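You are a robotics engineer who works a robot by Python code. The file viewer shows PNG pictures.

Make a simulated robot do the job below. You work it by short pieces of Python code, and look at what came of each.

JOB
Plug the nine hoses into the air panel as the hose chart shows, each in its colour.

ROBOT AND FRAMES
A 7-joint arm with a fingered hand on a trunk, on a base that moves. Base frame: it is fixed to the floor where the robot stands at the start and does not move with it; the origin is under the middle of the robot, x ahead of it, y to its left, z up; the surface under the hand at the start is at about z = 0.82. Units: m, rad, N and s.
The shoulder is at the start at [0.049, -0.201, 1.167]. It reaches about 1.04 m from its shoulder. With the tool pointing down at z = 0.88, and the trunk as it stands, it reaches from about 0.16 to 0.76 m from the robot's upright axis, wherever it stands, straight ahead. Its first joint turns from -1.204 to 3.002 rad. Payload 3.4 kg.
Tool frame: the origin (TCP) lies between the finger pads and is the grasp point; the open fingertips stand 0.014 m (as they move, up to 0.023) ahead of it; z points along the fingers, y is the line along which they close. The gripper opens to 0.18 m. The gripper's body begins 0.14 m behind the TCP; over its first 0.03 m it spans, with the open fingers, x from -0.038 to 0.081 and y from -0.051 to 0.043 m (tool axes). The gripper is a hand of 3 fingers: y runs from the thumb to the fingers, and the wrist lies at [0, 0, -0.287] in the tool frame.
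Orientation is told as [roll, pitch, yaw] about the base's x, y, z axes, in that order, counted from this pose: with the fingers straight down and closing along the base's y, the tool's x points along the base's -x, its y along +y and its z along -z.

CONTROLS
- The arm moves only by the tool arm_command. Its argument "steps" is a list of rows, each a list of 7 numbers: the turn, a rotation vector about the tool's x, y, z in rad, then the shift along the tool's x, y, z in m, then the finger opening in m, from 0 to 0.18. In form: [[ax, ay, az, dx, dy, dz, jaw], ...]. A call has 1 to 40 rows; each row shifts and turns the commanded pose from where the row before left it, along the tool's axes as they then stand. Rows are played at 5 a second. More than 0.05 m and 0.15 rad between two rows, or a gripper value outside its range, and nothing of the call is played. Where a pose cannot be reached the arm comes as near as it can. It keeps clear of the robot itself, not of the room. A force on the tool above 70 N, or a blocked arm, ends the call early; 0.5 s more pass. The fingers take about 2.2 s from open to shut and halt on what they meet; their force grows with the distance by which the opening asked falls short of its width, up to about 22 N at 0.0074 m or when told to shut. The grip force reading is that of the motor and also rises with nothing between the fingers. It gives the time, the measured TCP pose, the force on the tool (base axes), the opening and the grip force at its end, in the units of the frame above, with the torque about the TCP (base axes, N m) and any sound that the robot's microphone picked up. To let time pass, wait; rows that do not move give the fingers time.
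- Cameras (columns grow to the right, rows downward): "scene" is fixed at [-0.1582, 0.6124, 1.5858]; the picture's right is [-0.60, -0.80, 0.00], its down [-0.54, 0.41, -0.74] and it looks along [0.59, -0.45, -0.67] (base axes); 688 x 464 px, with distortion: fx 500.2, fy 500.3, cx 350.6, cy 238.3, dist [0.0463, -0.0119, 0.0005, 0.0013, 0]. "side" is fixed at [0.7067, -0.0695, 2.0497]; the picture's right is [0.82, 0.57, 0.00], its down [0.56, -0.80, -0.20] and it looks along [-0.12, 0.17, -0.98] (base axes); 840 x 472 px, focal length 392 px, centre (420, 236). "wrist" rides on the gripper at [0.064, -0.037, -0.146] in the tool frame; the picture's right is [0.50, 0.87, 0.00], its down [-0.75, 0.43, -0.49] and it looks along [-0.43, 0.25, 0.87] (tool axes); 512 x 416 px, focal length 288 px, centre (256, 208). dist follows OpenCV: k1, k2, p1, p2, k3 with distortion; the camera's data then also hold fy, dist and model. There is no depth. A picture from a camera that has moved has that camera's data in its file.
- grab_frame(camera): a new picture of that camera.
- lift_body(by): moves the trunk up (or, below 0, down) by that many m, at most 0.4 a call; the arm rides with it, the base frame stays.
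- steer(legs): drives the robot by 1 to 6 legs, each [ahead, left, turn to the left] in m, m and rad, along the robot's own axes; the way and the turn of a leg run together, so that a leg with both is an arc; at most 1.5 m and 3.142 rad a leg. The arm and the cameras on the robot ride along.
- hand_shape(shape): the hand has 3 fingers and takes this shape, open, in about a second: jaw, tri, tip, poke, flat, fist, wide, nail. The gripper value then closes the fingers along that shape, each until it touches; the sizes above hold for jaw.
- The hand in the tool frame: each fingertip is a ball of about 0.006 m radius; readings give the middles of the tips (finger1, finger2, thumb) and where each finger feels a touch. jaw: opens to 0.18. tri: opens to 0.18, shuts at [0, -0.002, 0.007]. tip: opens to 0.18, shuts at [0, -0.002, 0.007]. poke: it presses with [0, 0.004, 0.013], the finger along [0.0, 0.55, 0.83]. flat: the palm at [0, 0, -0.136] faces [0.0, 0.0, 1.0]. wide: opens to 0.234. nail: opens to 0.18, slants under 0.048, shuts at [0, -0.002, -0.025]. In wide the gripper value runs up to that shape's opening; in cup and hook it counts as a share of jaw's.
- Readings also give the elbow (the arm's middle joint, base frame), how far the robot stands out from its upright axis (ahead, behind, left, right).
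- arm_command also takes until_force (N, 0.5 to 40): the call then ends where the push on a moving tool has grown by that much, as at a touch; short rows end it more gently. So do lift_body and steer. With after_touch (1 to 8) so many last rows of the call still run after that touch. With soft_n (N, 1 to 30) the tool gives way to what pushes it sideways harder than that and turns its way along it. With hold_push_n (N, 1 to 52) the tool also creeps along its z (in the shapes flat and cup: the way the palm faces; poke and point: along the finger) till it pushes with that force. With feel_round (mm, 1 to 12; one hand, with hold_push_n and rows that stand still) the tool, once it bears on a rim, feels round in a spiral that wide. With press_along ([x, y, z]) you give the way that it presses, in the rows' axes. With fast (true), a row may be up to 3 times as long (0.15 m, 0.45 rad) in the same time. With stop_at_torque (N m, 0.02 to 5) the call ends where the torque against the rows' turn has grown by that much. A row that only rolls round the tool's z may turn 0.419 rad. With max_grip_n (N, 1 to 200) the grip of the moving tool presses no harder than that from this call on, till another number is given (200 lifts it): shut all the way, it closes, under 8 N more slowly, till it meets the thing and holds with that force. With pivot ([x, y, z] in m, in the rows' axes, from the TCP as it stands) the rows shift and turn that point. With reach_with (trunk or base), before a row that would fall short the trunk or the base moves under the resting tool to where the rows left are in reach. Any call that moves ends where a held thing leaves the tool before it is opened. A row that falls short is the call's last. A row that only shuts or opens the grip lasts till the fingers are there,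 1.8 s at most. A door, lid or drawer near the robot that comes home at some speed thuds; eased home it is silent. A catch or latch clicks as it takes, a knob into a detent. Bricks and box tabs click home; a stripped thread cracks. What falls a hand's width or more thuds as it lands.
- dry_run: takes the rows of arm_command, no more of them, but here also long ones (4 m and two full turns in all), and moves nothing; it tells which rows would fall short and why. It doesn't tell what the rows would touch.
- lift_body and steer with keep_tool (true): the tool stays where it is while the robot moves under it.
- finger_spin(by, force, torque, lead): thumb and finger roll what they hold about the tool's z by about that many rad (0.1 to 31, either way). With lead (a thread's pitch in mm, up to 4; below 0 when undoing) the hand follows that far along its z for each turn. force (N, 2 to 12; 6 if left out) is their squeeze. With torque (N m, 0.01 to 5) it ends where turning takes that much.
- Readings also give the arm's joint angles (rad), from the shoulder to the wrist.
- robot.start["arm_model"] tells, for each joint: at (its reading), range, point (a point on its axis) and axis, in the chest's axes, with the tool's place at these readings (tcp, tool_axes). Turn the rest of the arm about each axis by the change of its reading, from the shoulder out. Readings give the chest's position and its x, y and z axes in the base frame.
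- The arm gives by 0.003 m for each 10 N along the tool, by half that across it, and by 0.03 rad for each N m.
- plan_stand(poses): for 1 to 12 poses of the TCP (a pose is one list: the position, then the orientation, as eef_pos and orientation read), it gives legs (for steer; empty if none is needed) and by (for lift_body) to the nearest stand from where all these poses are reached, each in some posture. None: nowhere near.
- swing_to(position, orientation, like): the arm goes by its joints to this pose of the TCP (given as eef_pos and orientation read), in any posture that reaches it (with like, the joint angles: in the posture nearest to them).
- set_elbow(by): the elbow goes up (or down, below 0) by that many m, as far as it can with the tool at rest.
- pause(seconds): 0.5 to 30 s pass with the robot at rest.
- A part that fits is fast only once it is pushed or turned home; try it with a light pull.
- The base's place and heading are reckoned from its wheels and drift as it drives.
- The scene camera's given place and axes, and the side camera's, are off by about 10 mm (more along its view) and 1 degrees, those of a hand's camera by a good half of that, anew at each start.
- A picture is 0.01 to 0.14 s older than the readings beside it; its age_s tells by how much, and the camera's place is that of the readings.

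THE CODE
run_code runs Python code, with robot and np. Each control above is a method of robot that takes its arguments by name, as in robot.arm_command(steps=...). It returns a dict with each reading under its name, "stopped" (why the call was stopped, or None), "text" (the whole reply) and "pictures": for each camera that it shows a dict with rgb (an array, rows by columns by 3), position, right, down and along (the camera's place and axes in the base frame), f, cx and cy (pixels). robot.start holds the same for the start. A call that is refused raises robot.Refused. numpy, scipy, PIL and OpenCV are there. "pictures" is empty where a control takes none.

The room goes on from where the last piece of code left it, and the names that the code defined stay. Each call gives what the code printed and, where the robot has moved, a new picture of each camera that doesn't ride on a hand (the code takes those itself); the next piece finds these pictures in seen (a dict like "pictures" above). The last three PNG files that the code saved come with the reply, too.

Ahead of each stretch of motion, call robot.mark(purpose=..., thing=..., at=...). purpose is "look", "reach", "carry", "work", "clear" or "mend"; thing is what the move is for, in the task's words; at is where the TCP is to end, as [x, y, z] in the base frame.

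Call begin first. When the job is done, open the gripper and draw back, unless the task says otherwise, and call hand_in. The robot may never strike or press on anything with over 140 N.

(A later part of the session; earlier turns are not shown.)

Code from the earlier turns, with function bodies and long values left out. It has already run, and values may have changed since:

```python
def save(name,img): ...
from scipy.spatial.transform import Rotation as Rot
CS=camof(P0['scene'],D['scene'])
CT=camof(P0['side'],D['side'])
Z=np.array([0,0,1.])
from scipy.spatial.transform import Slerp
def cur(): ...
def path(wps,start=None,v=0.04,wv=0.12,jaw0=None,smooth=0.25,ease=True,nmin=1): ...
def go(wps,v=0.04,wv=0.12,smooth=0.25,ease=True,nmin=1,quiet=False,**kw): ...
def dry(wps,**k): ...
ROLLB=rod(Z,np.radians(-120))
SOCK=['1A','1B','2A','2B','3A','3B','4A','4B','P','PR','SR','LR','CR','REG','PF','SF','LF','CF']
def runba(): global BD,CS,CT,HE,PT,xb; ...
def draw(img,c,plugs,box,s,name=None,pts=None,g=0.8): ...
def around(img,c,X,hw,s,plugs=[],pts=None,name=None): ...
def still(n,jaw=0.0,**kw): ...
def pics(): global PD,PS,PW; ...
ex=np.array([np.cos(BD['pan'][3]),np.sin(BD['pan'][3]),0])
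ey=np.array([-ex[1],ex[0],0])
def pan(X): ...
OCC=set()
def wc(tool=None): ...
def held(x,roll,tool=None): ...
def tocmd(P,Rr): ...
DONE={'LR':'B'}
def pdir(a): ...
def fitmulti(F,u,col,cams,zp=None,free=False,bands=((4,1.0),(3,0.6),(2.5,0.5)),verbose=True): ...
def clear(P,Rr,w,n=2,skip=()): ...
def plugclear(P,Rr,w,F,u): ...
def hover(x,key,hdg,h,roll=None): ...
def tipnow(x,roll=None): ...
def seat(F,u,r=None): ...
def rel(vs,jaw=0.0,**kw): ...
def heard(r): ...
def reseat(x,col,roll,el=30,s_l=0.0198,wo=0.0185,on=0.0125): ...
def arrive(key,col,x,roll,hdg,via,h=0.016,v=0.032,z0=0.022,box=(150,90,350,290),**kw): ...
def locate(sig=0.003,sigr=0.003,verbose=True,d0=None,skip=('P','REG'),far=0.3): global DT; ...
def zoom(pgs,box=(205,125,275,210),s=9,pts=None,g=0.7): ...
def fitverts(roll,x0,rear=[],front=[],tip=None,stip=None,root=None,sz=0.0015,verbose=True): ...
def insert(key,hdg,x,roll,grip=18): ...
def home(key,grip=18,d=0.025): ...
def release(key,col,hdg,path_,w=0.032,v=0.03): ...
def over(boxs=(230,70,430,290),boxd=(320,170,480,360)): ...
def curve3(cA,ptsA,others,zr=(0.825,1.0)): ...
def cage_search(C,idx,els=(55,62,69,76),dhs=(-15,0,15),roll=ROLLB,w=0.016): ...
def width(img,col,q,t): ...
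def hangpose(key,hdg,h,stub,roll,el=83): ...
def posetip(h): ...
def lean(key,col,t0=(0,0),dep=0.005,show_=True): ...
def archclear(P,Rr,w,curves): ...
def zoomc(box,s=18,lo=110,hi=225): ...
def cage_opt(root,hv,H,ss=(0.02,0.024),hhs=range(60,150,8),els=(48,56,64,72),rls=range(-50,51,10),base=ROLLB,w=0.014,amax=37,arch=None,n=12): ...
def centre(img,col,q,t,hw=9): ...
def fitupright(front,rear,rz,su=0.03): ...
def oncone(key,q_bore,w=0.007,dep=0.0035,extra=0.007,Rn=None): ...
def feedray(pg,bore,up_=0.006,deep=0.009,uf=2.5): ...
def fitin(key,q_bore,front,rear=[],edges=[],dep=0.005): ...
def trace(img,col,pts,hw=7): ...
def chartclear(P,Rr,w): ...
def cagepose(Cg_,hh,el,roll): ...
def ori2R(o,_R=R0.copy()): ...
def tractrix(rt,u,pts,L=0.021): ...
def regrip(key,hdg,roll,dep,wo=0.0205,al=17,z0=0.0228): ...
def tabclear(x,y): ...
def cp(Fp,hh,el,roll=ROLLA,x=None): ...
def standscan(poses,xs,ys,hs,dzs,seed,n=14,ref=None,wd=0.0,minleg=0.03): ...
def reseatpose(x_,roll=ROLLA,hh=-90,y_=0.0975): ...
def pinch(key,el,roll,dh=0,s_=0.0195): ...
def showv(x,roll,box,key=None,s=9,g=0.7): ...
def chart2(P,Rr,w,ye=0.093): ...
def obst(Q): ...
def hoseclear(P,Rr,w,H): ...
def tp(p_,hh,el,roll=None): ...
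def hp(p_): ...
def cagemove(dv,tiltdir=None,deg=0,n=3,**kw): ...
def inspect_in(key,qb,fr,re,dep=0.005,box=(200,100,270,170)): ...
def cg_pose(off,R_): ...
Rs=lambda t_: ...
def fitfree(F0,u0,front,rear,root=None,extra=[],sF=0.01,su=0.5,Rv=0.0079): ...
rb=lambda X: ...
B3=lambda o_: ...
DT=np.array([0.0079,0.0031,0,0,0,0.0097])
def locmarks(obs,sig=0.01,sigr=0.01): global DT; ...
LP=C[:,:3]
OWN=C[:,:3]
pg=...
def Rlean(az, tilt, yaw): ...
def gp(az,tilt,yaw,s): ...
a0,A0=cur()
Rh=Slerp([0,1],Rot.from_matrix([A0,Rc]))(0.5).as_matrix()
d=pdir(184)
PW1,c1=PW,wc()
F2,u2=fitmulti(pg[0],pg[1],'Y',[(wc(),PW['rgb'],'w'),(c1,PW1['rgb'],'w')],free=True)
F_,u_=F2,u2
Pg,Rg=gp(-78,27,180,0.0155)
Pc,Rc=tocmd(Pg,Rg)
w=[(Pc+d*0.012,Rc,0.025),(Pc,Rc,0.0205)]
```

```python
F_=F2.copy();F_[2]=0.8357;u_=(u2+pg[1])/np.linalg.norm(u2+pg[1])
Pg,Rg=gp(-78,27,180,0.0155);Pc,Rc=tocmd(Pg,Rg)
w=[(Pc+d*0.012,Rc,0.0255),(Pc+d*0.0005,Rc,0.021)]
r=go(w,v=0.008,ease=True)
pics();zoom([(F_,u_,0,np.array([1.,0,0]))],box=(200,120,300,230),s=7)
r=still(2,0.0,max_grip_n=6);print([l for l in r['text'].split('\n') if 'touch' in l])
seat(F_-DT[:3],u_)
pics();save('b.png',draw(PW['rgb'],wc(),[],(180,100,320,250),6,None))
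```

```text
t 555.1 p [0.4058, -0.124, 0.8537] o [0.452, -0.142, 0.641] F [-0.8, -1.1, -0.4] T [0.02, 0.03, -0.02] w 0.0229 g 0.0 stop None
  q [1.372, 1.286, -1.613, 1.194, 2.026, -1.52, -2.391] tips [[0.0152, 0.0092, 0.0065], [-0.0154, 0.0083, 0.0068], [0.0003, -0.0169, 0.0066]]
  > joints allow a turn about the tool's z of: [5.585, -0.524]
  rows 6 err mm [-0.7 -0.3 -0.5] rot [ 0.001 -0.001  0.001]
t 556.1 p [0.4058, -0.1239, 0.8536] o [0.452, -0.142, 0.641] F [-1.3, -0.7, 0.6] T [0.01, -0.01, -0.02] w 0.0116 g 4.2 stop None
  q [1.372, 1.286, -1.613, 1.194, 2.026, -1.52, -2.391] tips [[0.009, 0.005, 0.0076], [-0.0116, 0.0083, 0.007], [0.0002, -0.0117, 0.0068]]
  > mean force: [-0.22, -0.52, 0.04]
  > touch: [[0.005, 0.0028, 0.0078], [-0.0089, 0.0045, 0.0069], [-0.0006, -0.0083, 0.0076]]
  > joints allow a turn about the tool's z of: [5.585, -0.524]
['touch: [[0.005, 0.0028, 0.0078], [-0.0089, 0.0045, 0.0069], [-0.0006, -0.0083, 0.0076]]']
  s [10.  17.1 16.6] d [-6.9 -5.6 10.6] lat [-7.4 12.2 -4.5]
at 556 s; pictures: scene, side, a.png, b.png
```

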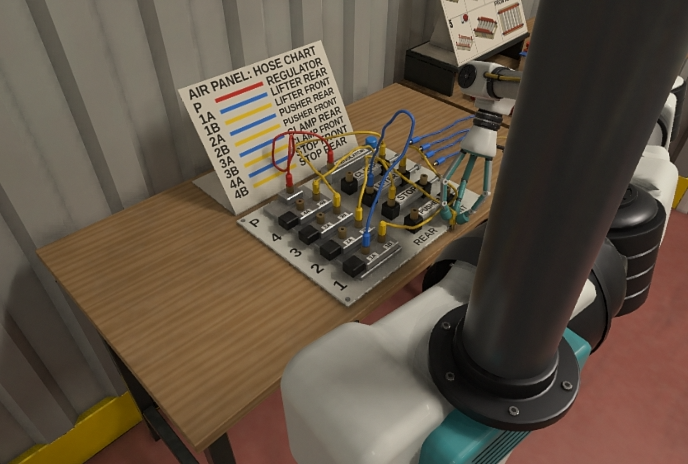

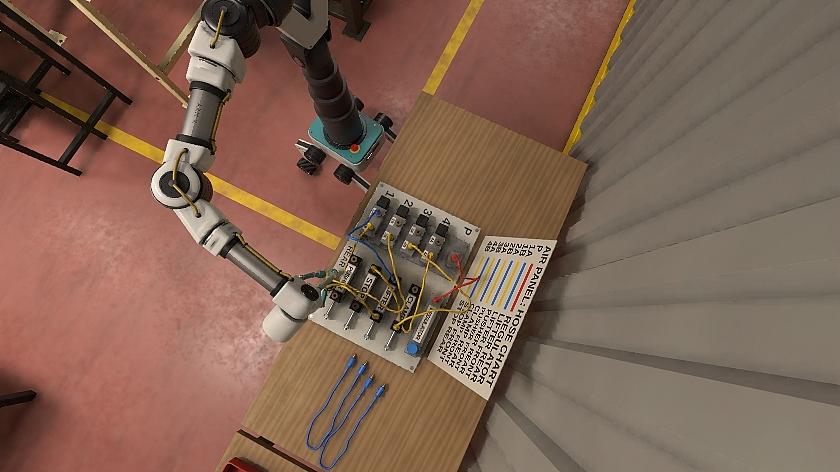

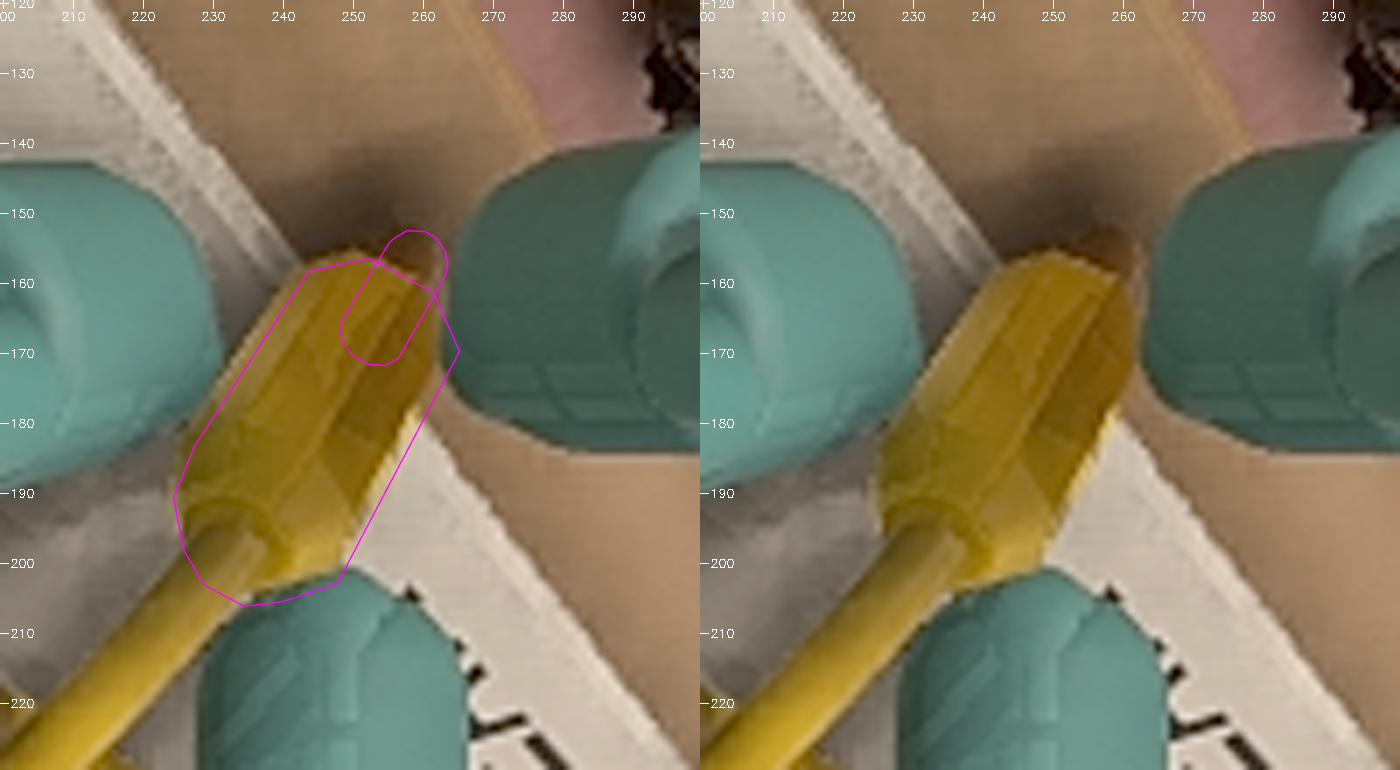

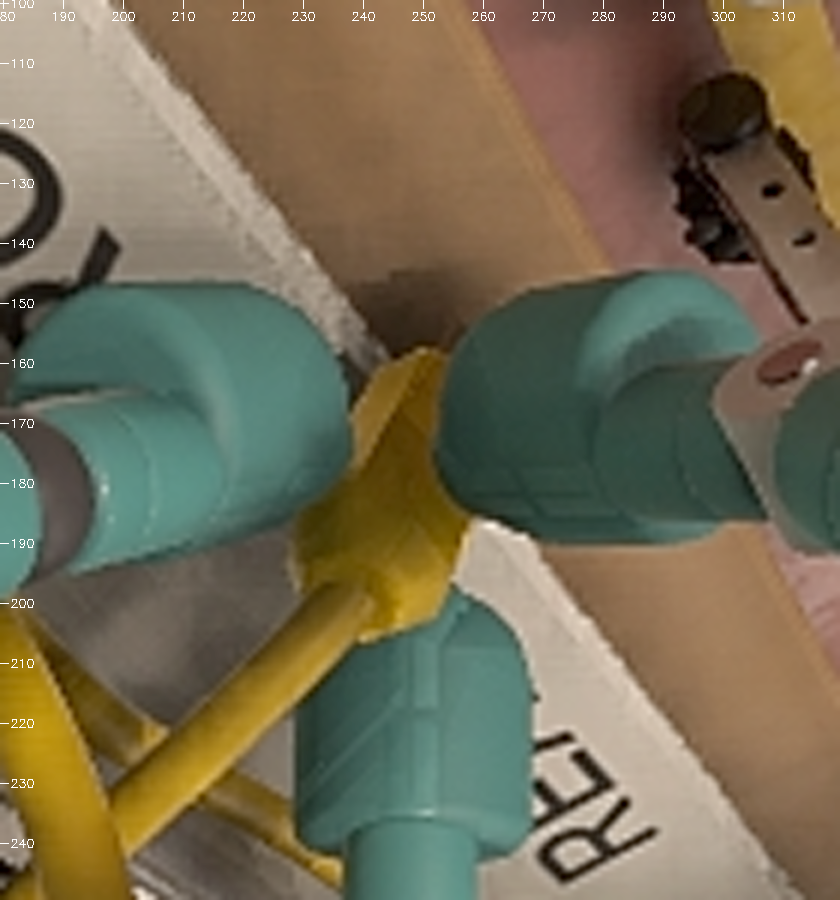

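```python
xh=np.array([0,-0.005,0.0215,np.radians(17),0,0])
Ph,Rhv=tocmd(*hover(xh,'PF',180,0.014,ROLLB));a0,A0=cur()
Rh=Slerp([0,1],Rot.from_matrix([A0,Rhv]))(0.45).as_matrix()
robot.mark(purpose='carry',thing='yellow hose plug to socket PF',at=[float(v_) for v_ in Ph])
w=[(a0-ex*0.024+Z*0.008,A0,0),(a0-ex*0.034+Z*0.06-ey*0.008,Rh,0),(Ph-ex*0.045-ey*0.006+Z*0.04,Rhv,0),(Ph-ex*0.006-ey*0.009+Z*0.028,Rhv,0),(Ph-ey*0.003+Z*0.005,Rhv,0),(Ph,Rhv,0)]
r=dry(w,v=0.018,wv=0.1);assert 'every row' in r['text']
for p_,R_,j in path(w,v=0.018,wv=0.1): print(pan(p_).round(3),hoseclear(p_+DT[:3],R_,0.012,LP),clear(p_+DT[:3],R_,0.012,1))
r=go(w,v=0.018,wv=0.1,max_grip_n=9);print([l for l in r['text'].split('\n') if 'touch' in l])
pics();locate(sig=0.002,sigr=0.003)
showv(xh,ROLLB,(215,135,285,215),'PF');zoomc((222,140,268,212),s=13);save('c.png',PW['rgb'])
```

```text
15 every row is in reach
fingertips at the last pose, as now bent (base frame): [[0.455, -0.153, 0.927], [0.469, -0.137, 0.932], [0.472, -0.16, 0.932]]
[-0.062 -0.244  0.856] [27.5 12.8 -6. ] [(9.8, 'plate', 'th', 0)]
[-0.075 -0.244  0.861] [38.3 26.  -9. ] [(18.4, 'plate', 'th', 0)]
[-0.081 -0.246  0.876] [41.6 35.2 -0.6] [(34.5, 'plate', 'th', 0)]
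[-0.085 -0.249  0.893] [46.6 43.9 11.6] [(52.0, 'plate', 'th', 0)]
[-0.088 -0.251  0.91 ] [52.3 47.5 24.7] [(65.5, 'PF', 'th', 5)]
[-0.082 -0.258  0.924] [47.9 42.1 27.2] [(67.1, 'PF', 'th', 1)]
[-0.073 -0.265  0.937] [42.3 37.2 27.3] [(66.1, 'PF', 'th', 0)]
[-0.064 -0.272  0.951] [41.8 36.4 31.8] [(69.7, 'PF', 'th', 0)]
[-0.055 -0.28   0.964] [44.7 40.3 41.5] [(77.3, 'PF', 'th', 0)]
[-0.045 -0.286  0.975] [49.  44.9 50.1] [(83.6, 'PF', 'f2', 0)]
[-0.028 -0.287  0.969] [37.9 33.6 41.5] [(74.1, 'PF', 'f1', 0)]
[-0.011 -0.289  0.964] [28.5 22.  33.6] [(64.9, 'PF', 'f1', 0)]
[-0.005 -0.285  0.95 ] [13.5  6.1 21.6] [(49.5, 'PF', 'f1', 0)]
[-0.002 -0.283  0.94 ] [ 4.7 -3.7 15.8] [(39.4, 'PF', 'f1', 0)]
[-0.002 -0.28   0.935] [ 0.4 -7.9 12.7] [(34.8, 'PF', 'f1', 0)]
t 559.6 p [0.4622, -0.1515, 0.938] o [-0.152, -0.259, 0.695] F [-0.1, 0.1, -0.9] T [0.01, 0.01, -0.02] w 0.0115 g 6.1 stop None
  q [1.368, 1.581, -1.506, 1.81, 1.496, -1.119, -1.988] tips [[0.0082, 0.0053, 0.0068], [-0.0113, 0.0076, 0.0085], [0.0002, -0.0117, 0.0068]]
  > touch: [[0.0053, 0.0033, 0.0082], [-0.0089, 0.0047, 0.0072], [-0.0018, -0.0081, 0.0066]]
  > joints allow a turn about the tool's z of: [4.887, -0.873]
  rows 15 err mm [-0.6  0.3  2.6] rot [ 0.002 -0.003  0.002]
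['touch: [[0.0053, 0.0033, 0.0082], [-0.0089, 0.0047, 0.0072], [-0.0018, -0.0081, 0.0066]]']
DT [ 2.7 -1.7 -0.2 -0.2 -0.1 -2.5] {'PR': 0.1, 'PF': 0.0}
at 560 s; pictures: scene, side, a.png, b.png, c.png
```

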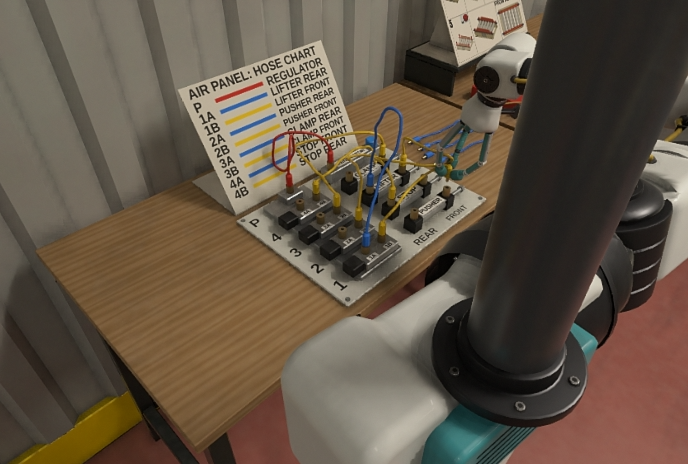

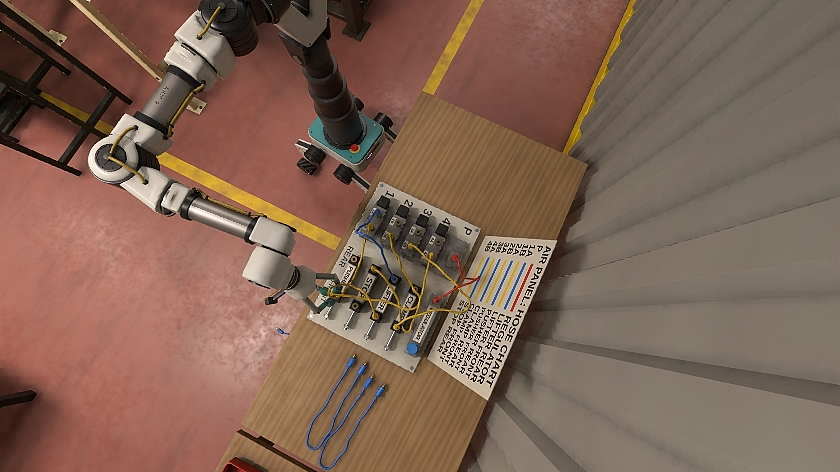

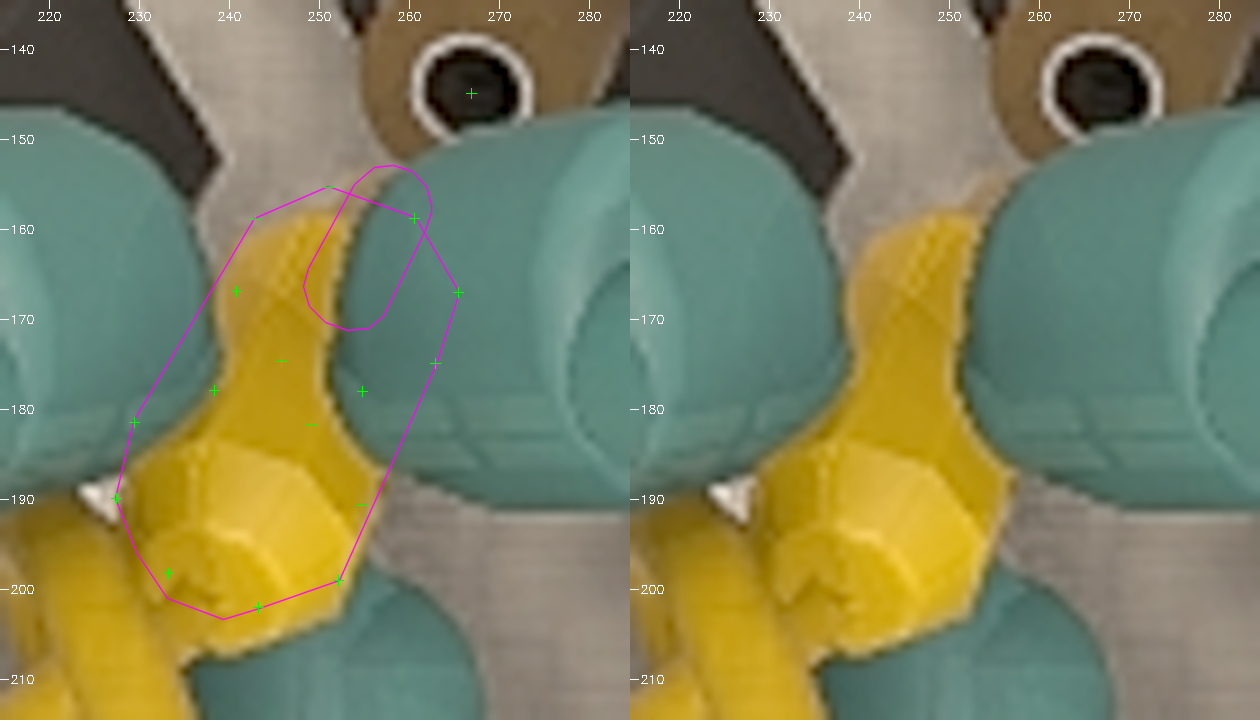

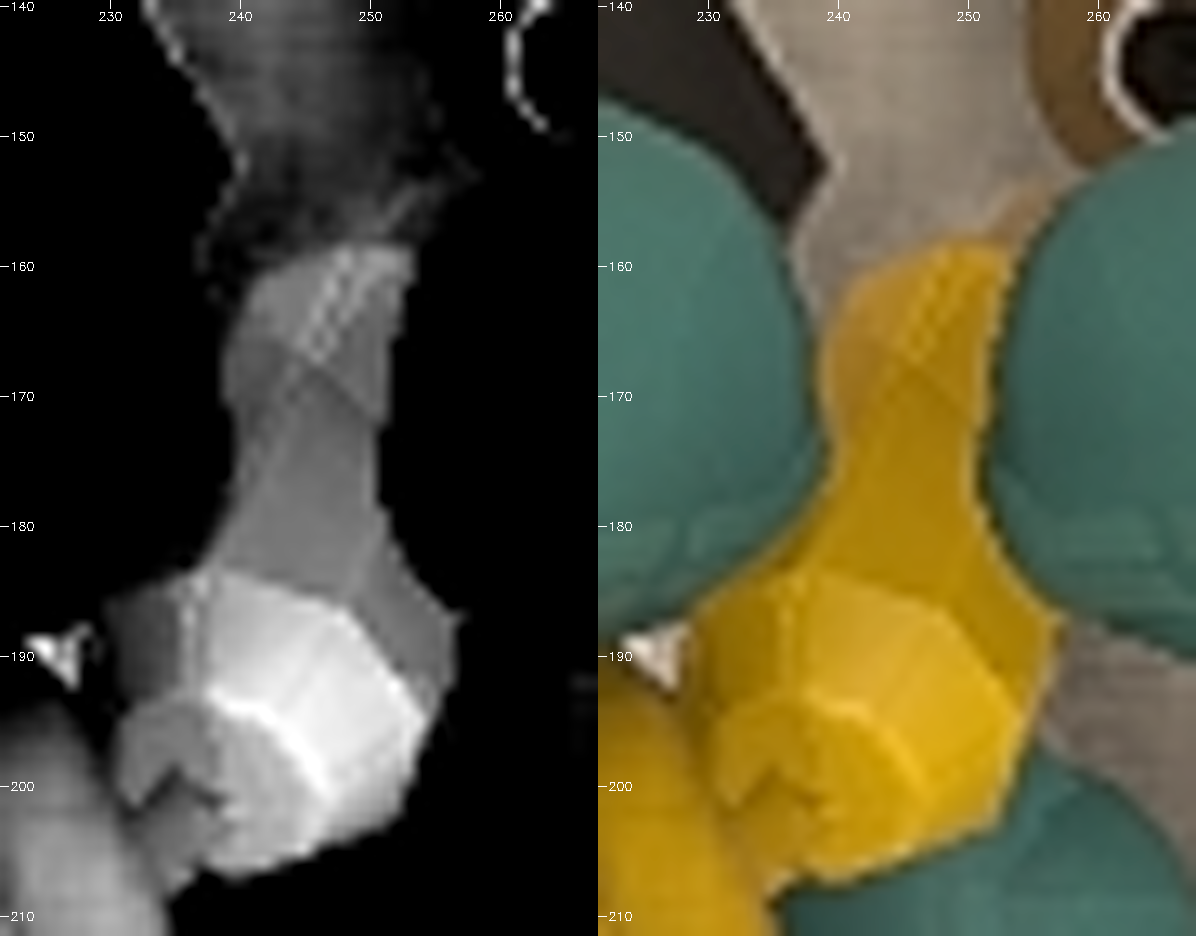

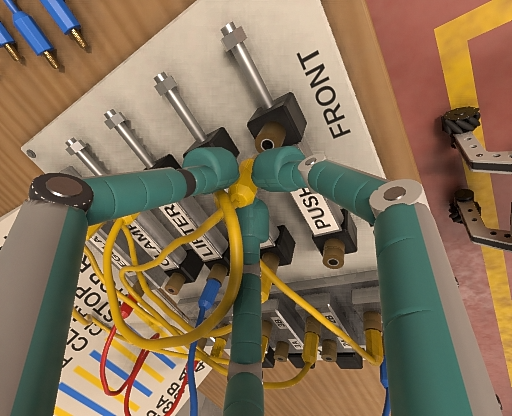

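```python
pics()
draw(PW['rgb'],wc(),[],(90,130,330,370),4,'a.png',g=0.8)
draw(PS['rgb'],CS,[],(360,110,490,240),8,'b.png',g=0.9)
draw(PD['rgb'],CT,[],(305,230,425,335),9,'c.png',g=0.9)
```

```text
at 560 s; pictures: a.png, b.png, c.png
```

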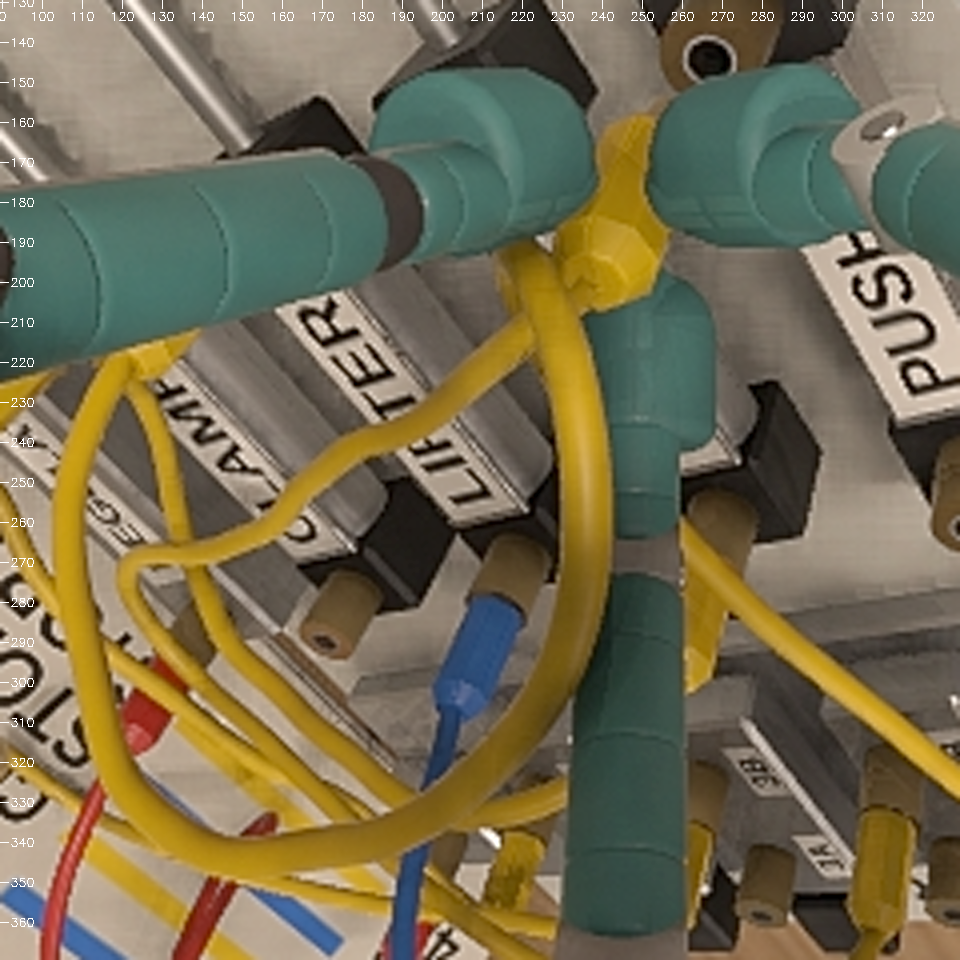

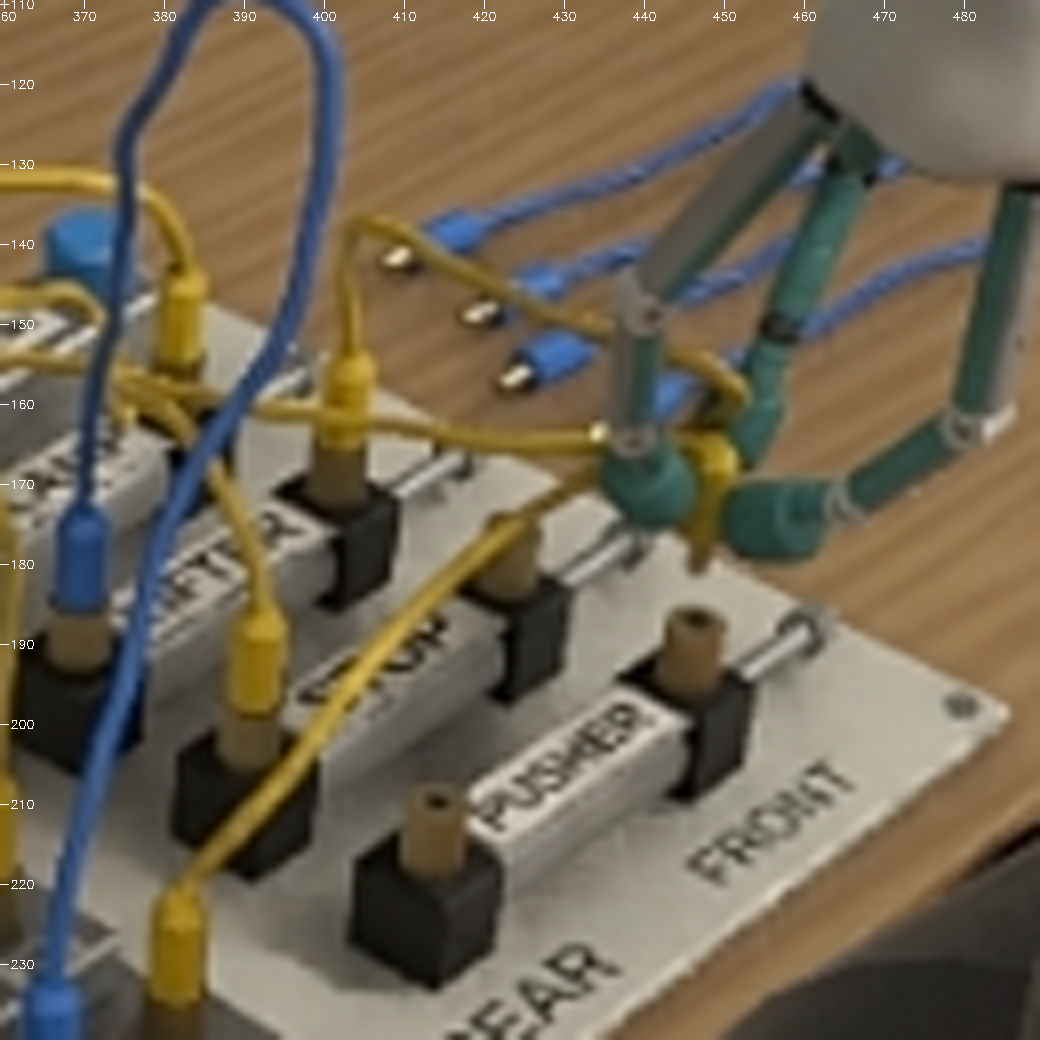

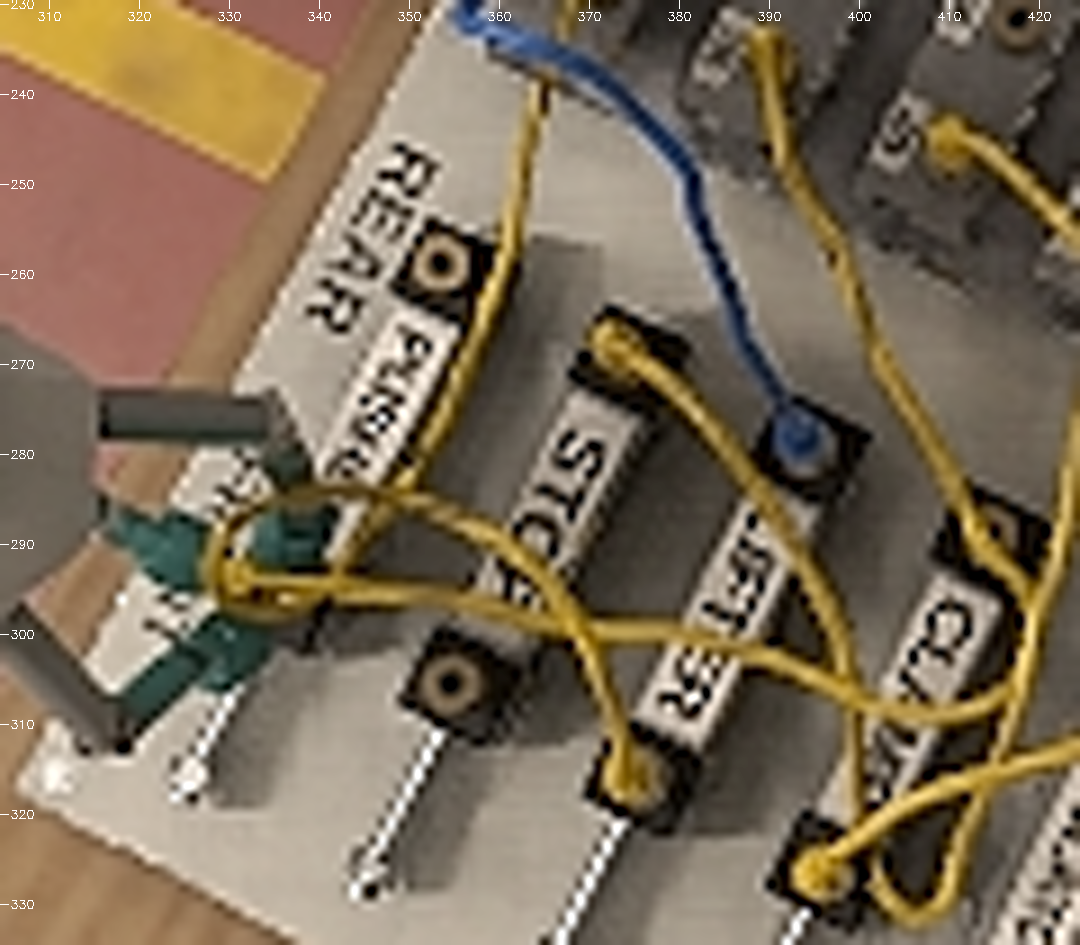

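```python
xh=fitverts(ROLLB,xh,rear=[(229.5,186.5),(237,183),(247.5,186),(254,194.8)],front=[(241.3,161.5),(248.7,158.3)],root=(238.3,200),stip=(446.7,180.0))
showv(xh,ROLLB,(215,135,285,215),'PF')
print('tip off',(1000*(pan(tipnow(xh))-pan(PT['PF']))).round(1))
save('b.png',around(PS['rgb'],CS,tipnow(xh),16,20,[held(xh,ROLLB)],[PT['PF']]))
```

```text
x [ 1.  -3.3 22.1] [17.3 -3.  -1.9] tip(tool) [ 6.6  4.1 36.4] res [[-1.5, -0.0, 0.4, -0.2, 0.7, 0.3, -0.0, -0.6], [-0.5, 0.5, 0.3, -0.3], [], [0.2, 0.6], [-0.8, 1.1], [-0.5, 0.1, 1.5]] stations [12.7 16.4 16.7]
tip off [ 2.9 -0.8 16.2]
at 560 s; pictures: a.png, b.png
```

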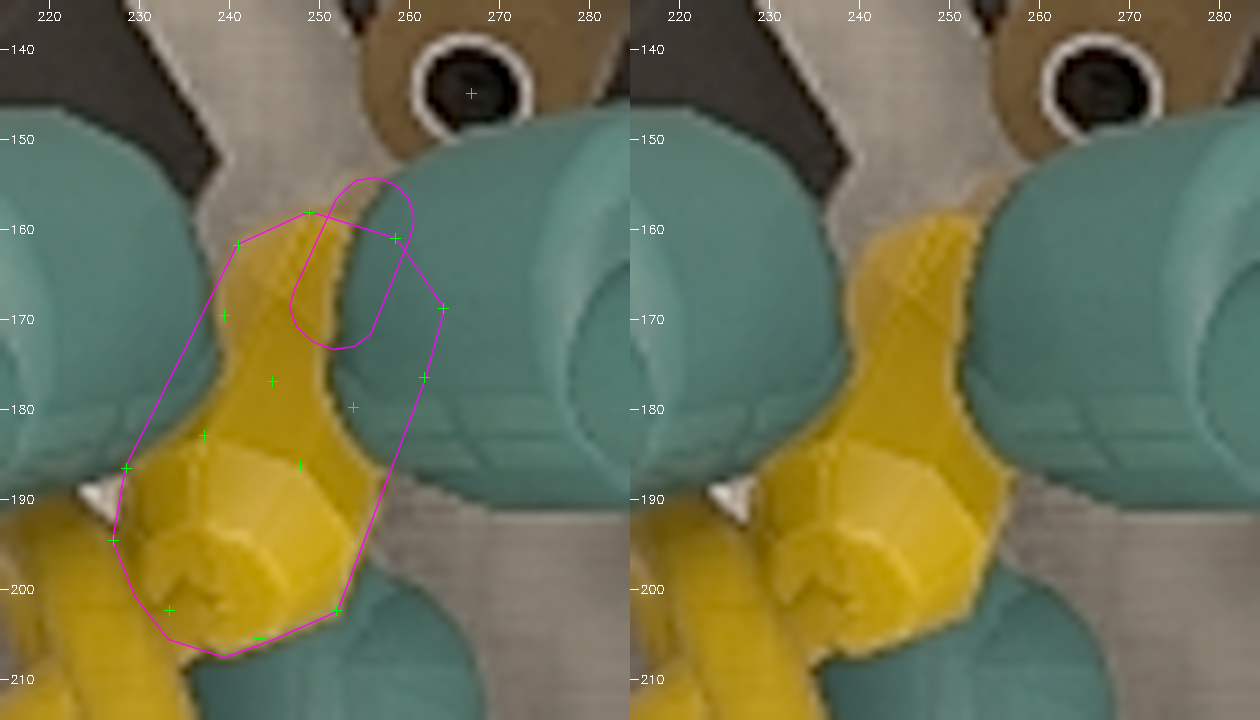

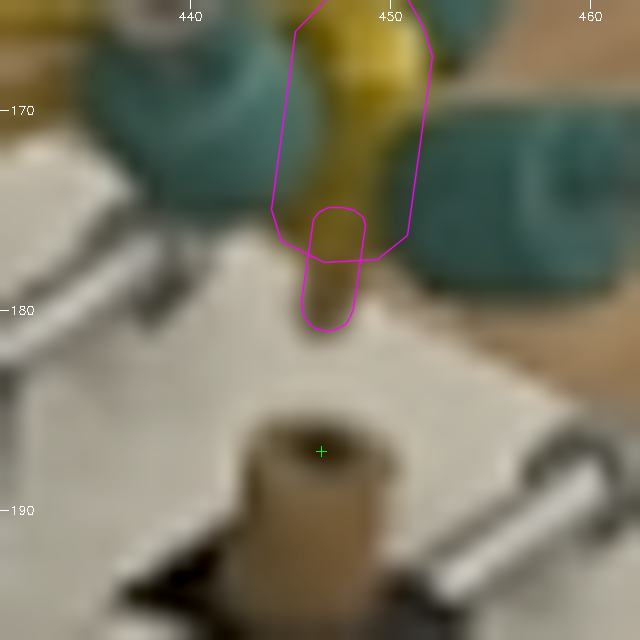

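```python
ok=insert('PF',180,xh,ROLLB);print(ok)
pics();showv(xh,ROLLB,(215,135,285,215),'PF')
save('b.png',around(PS['rgb'],CS,PT['PF']+Z*0.01,24,14,[],None))
```

```text
fed 5.1 mm [-0.4, -0.1, 3.8] False []
push [ -5.2  -3.  -25.2] [-9.6, -4.3, 5.5] False ['heard: snap'] [[-0.0001, -0.0008, 0.0017], [0.0007, 0.008, 0.0044], [0.0007, -0.0068, 0.0057]]
True
at 564 s; pictures: scene, side, a.png, b.png
```

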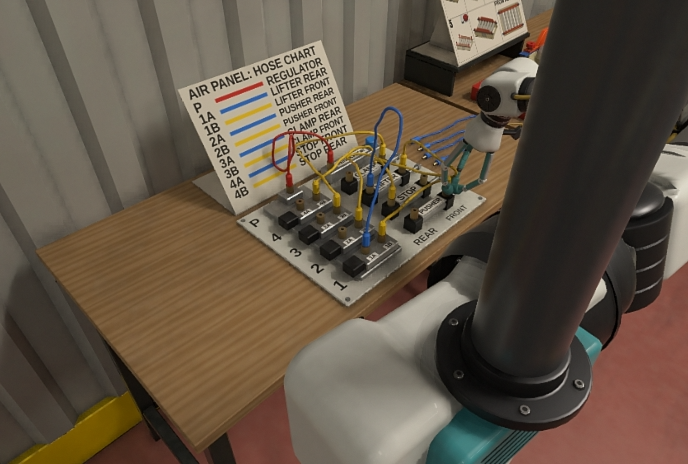

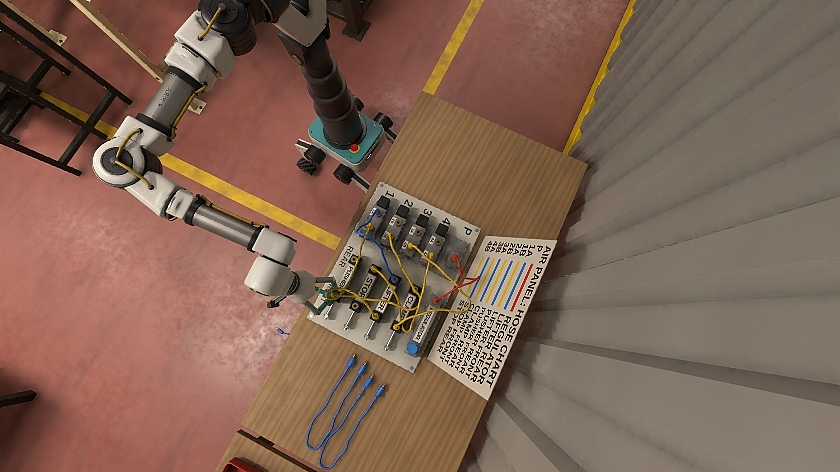

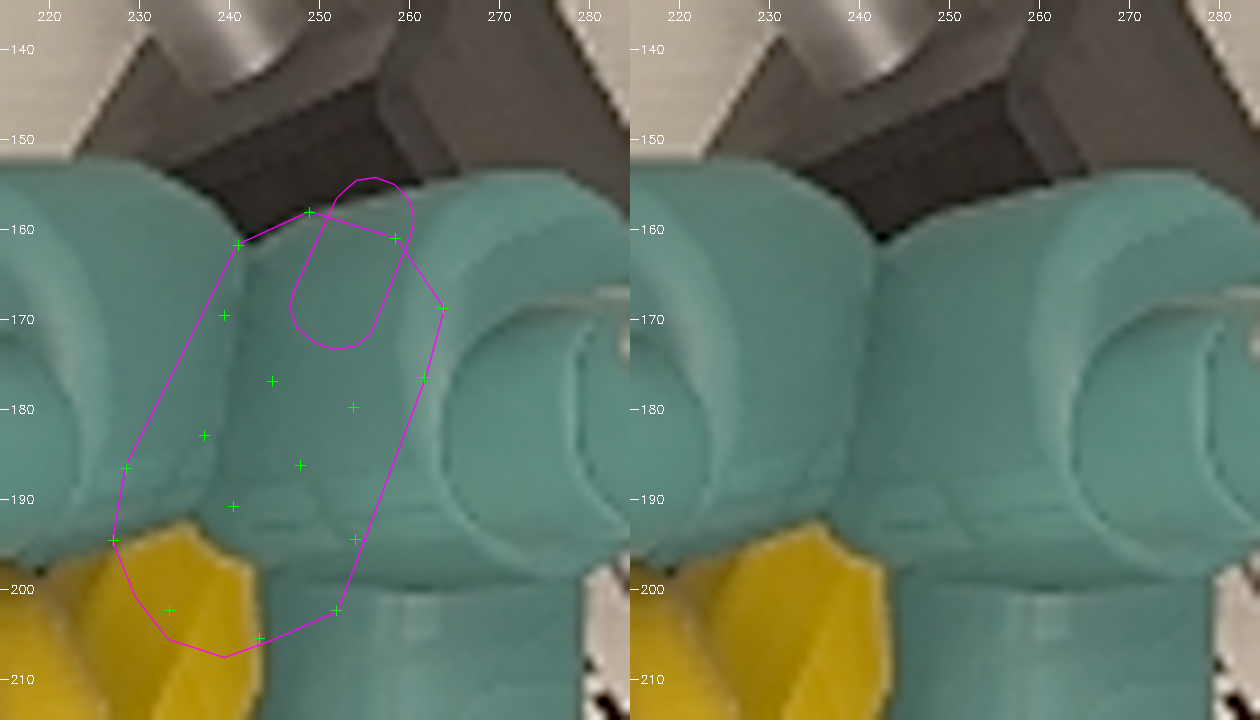

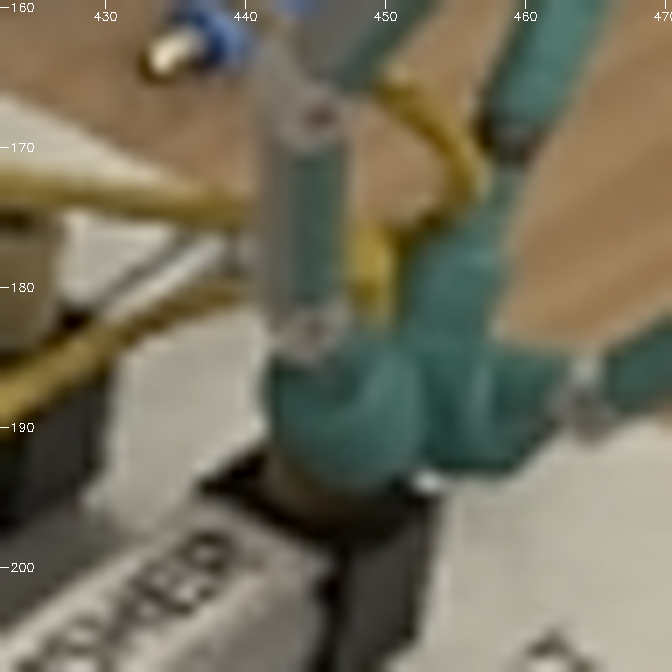

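```python
OCC.add('PF');DONE['PF']='Y'
a0,A0=cur();d=pdir(195)
robot.mark(purpose='clear',thing='plug in socket PF',at=[float(v) for v in a0+d*0.055+Z*0.04])
r=go([(a0+d*0.008+Z*0.004,A0,0.008),(a0+d*0.03+Z*0.012,A0,0.022),(a0+d*0.055+Z*0.04,A0,0.03)],v=0.018)
print(heard(r))
pics();save('a.png',PW['rgb']);draw(PS['rgb'],CS,[],(360,110,490,240),7,'b.png',g=0.9)
draw(PD['rgb'],CT,[],(280,170,480,472),4,'c.png',g=0.9)
```

```text
t 565.3 p [0.4084, -0.1751, 0.9288] o [-0.108, -0.285, 0.681] F [-0.2, 0.6, -1.0] T [0.0, 0.0, 0.0] w 0.0291 g 0.1 stop None
  q [1.299, 1.695, -1.503, 1.826, 1.597, -1.049, -2.105] tips [[0.0172, 0.0105, 0.0075], [-0.0177, 0.0105, 0.0067], [0.0003, -0.0214, 0.0072]]
  > joints allow a turn about the tool's z of: [5.061, -0.873]
  rows 6 err mm [ 4.3  3.6 -2.6] rot [ 0.003 -0.007  0.004]
[]
at 565 s; pictures: scene, side, a.png, b.png, c.png
```

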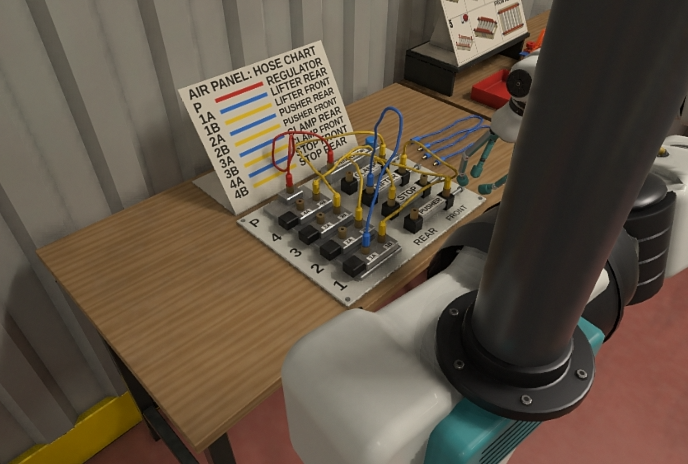

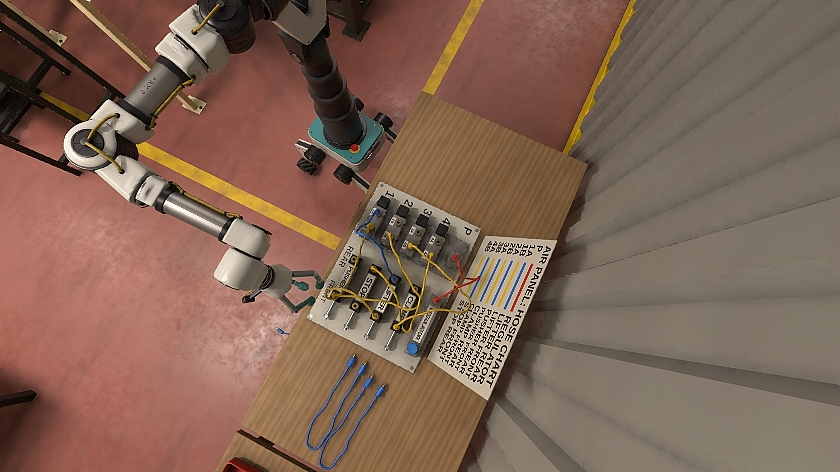

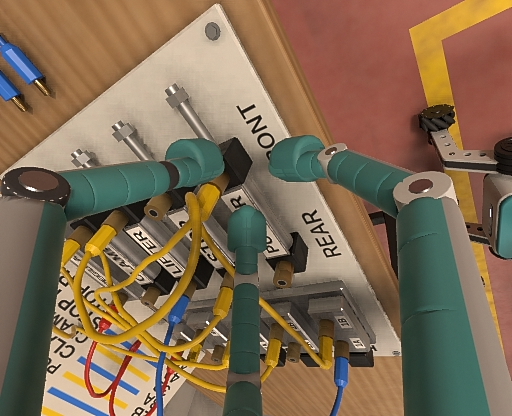

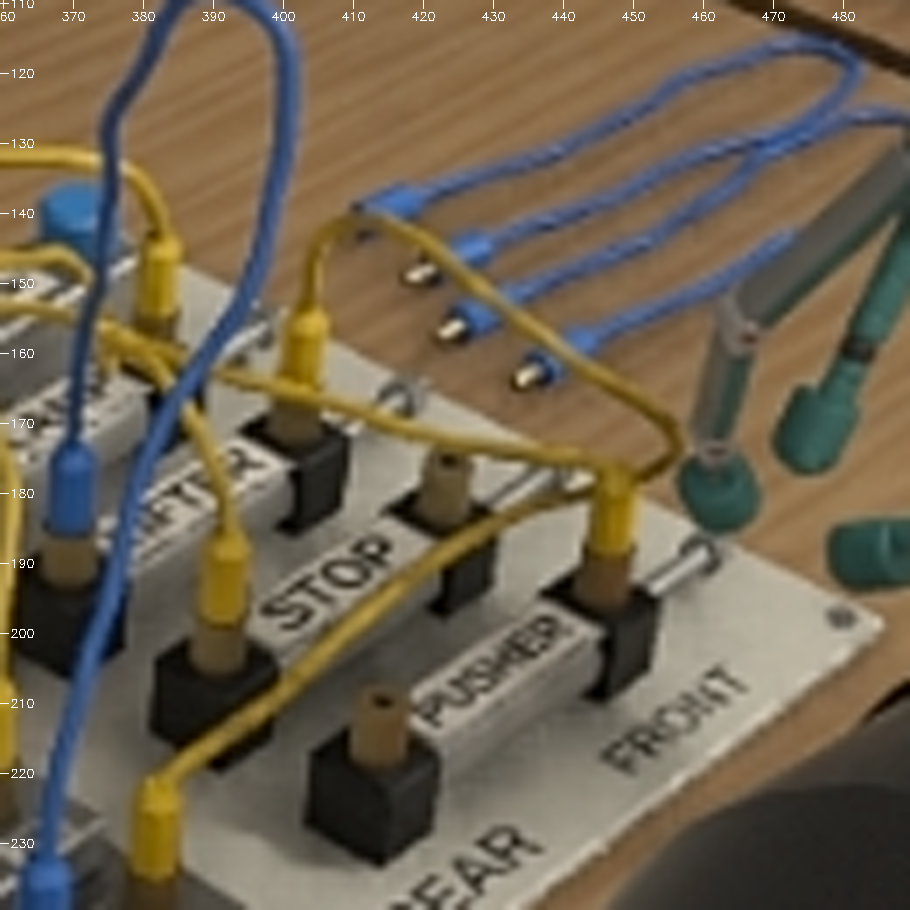

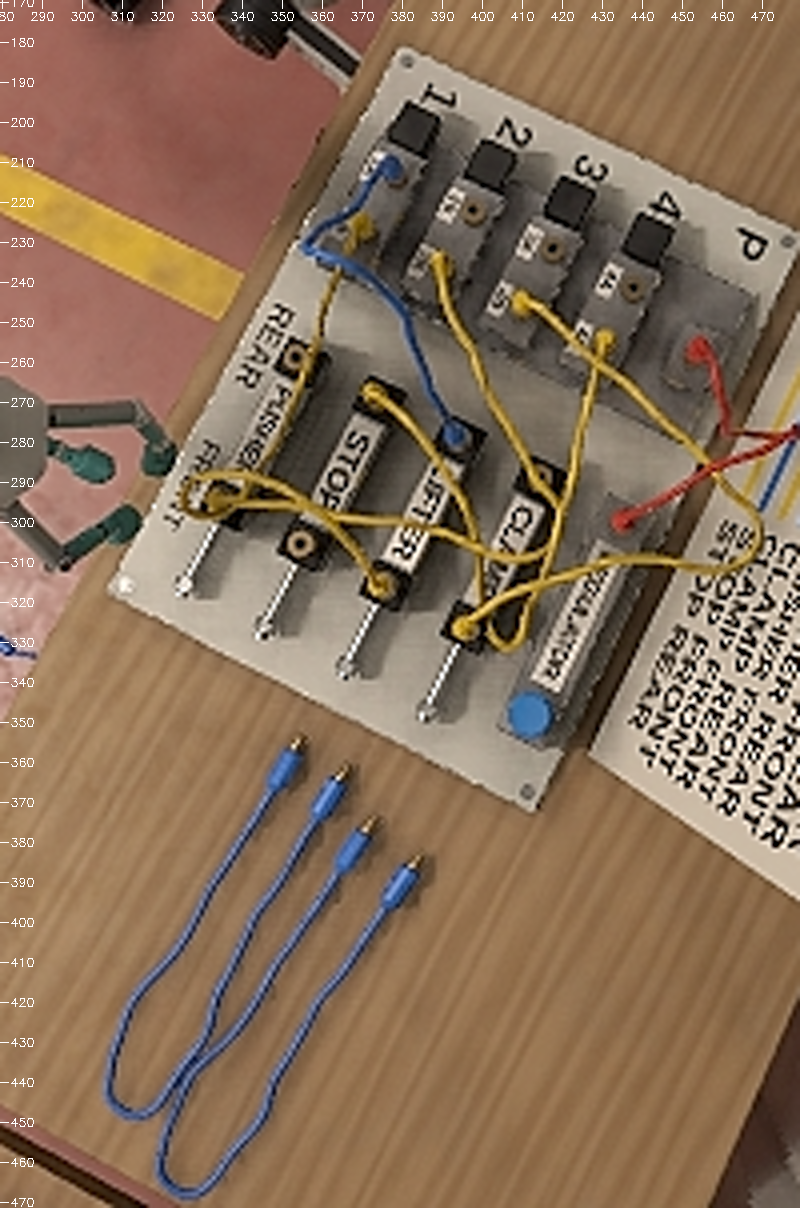

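```python
draw(PS['rgb'],CS,[],(265,100,415,260),8,'a.png',[PT[k] for k in SOCK if k not in OCC],g=0.9)
draw(PD['rgb'],CT,[],(345,200,485,340),9,'b.png',[PT[k] for k in SOCK if k not in OCC],g=0.9)
draw(PW['rgb'],wc(),[],(40,170,360,416),4,'c.png',[PT[k] for k in SOCK if k not in OCC],g=0.85)
```

```text
at 565 s; pictures: a.png, b.png, c.png
```

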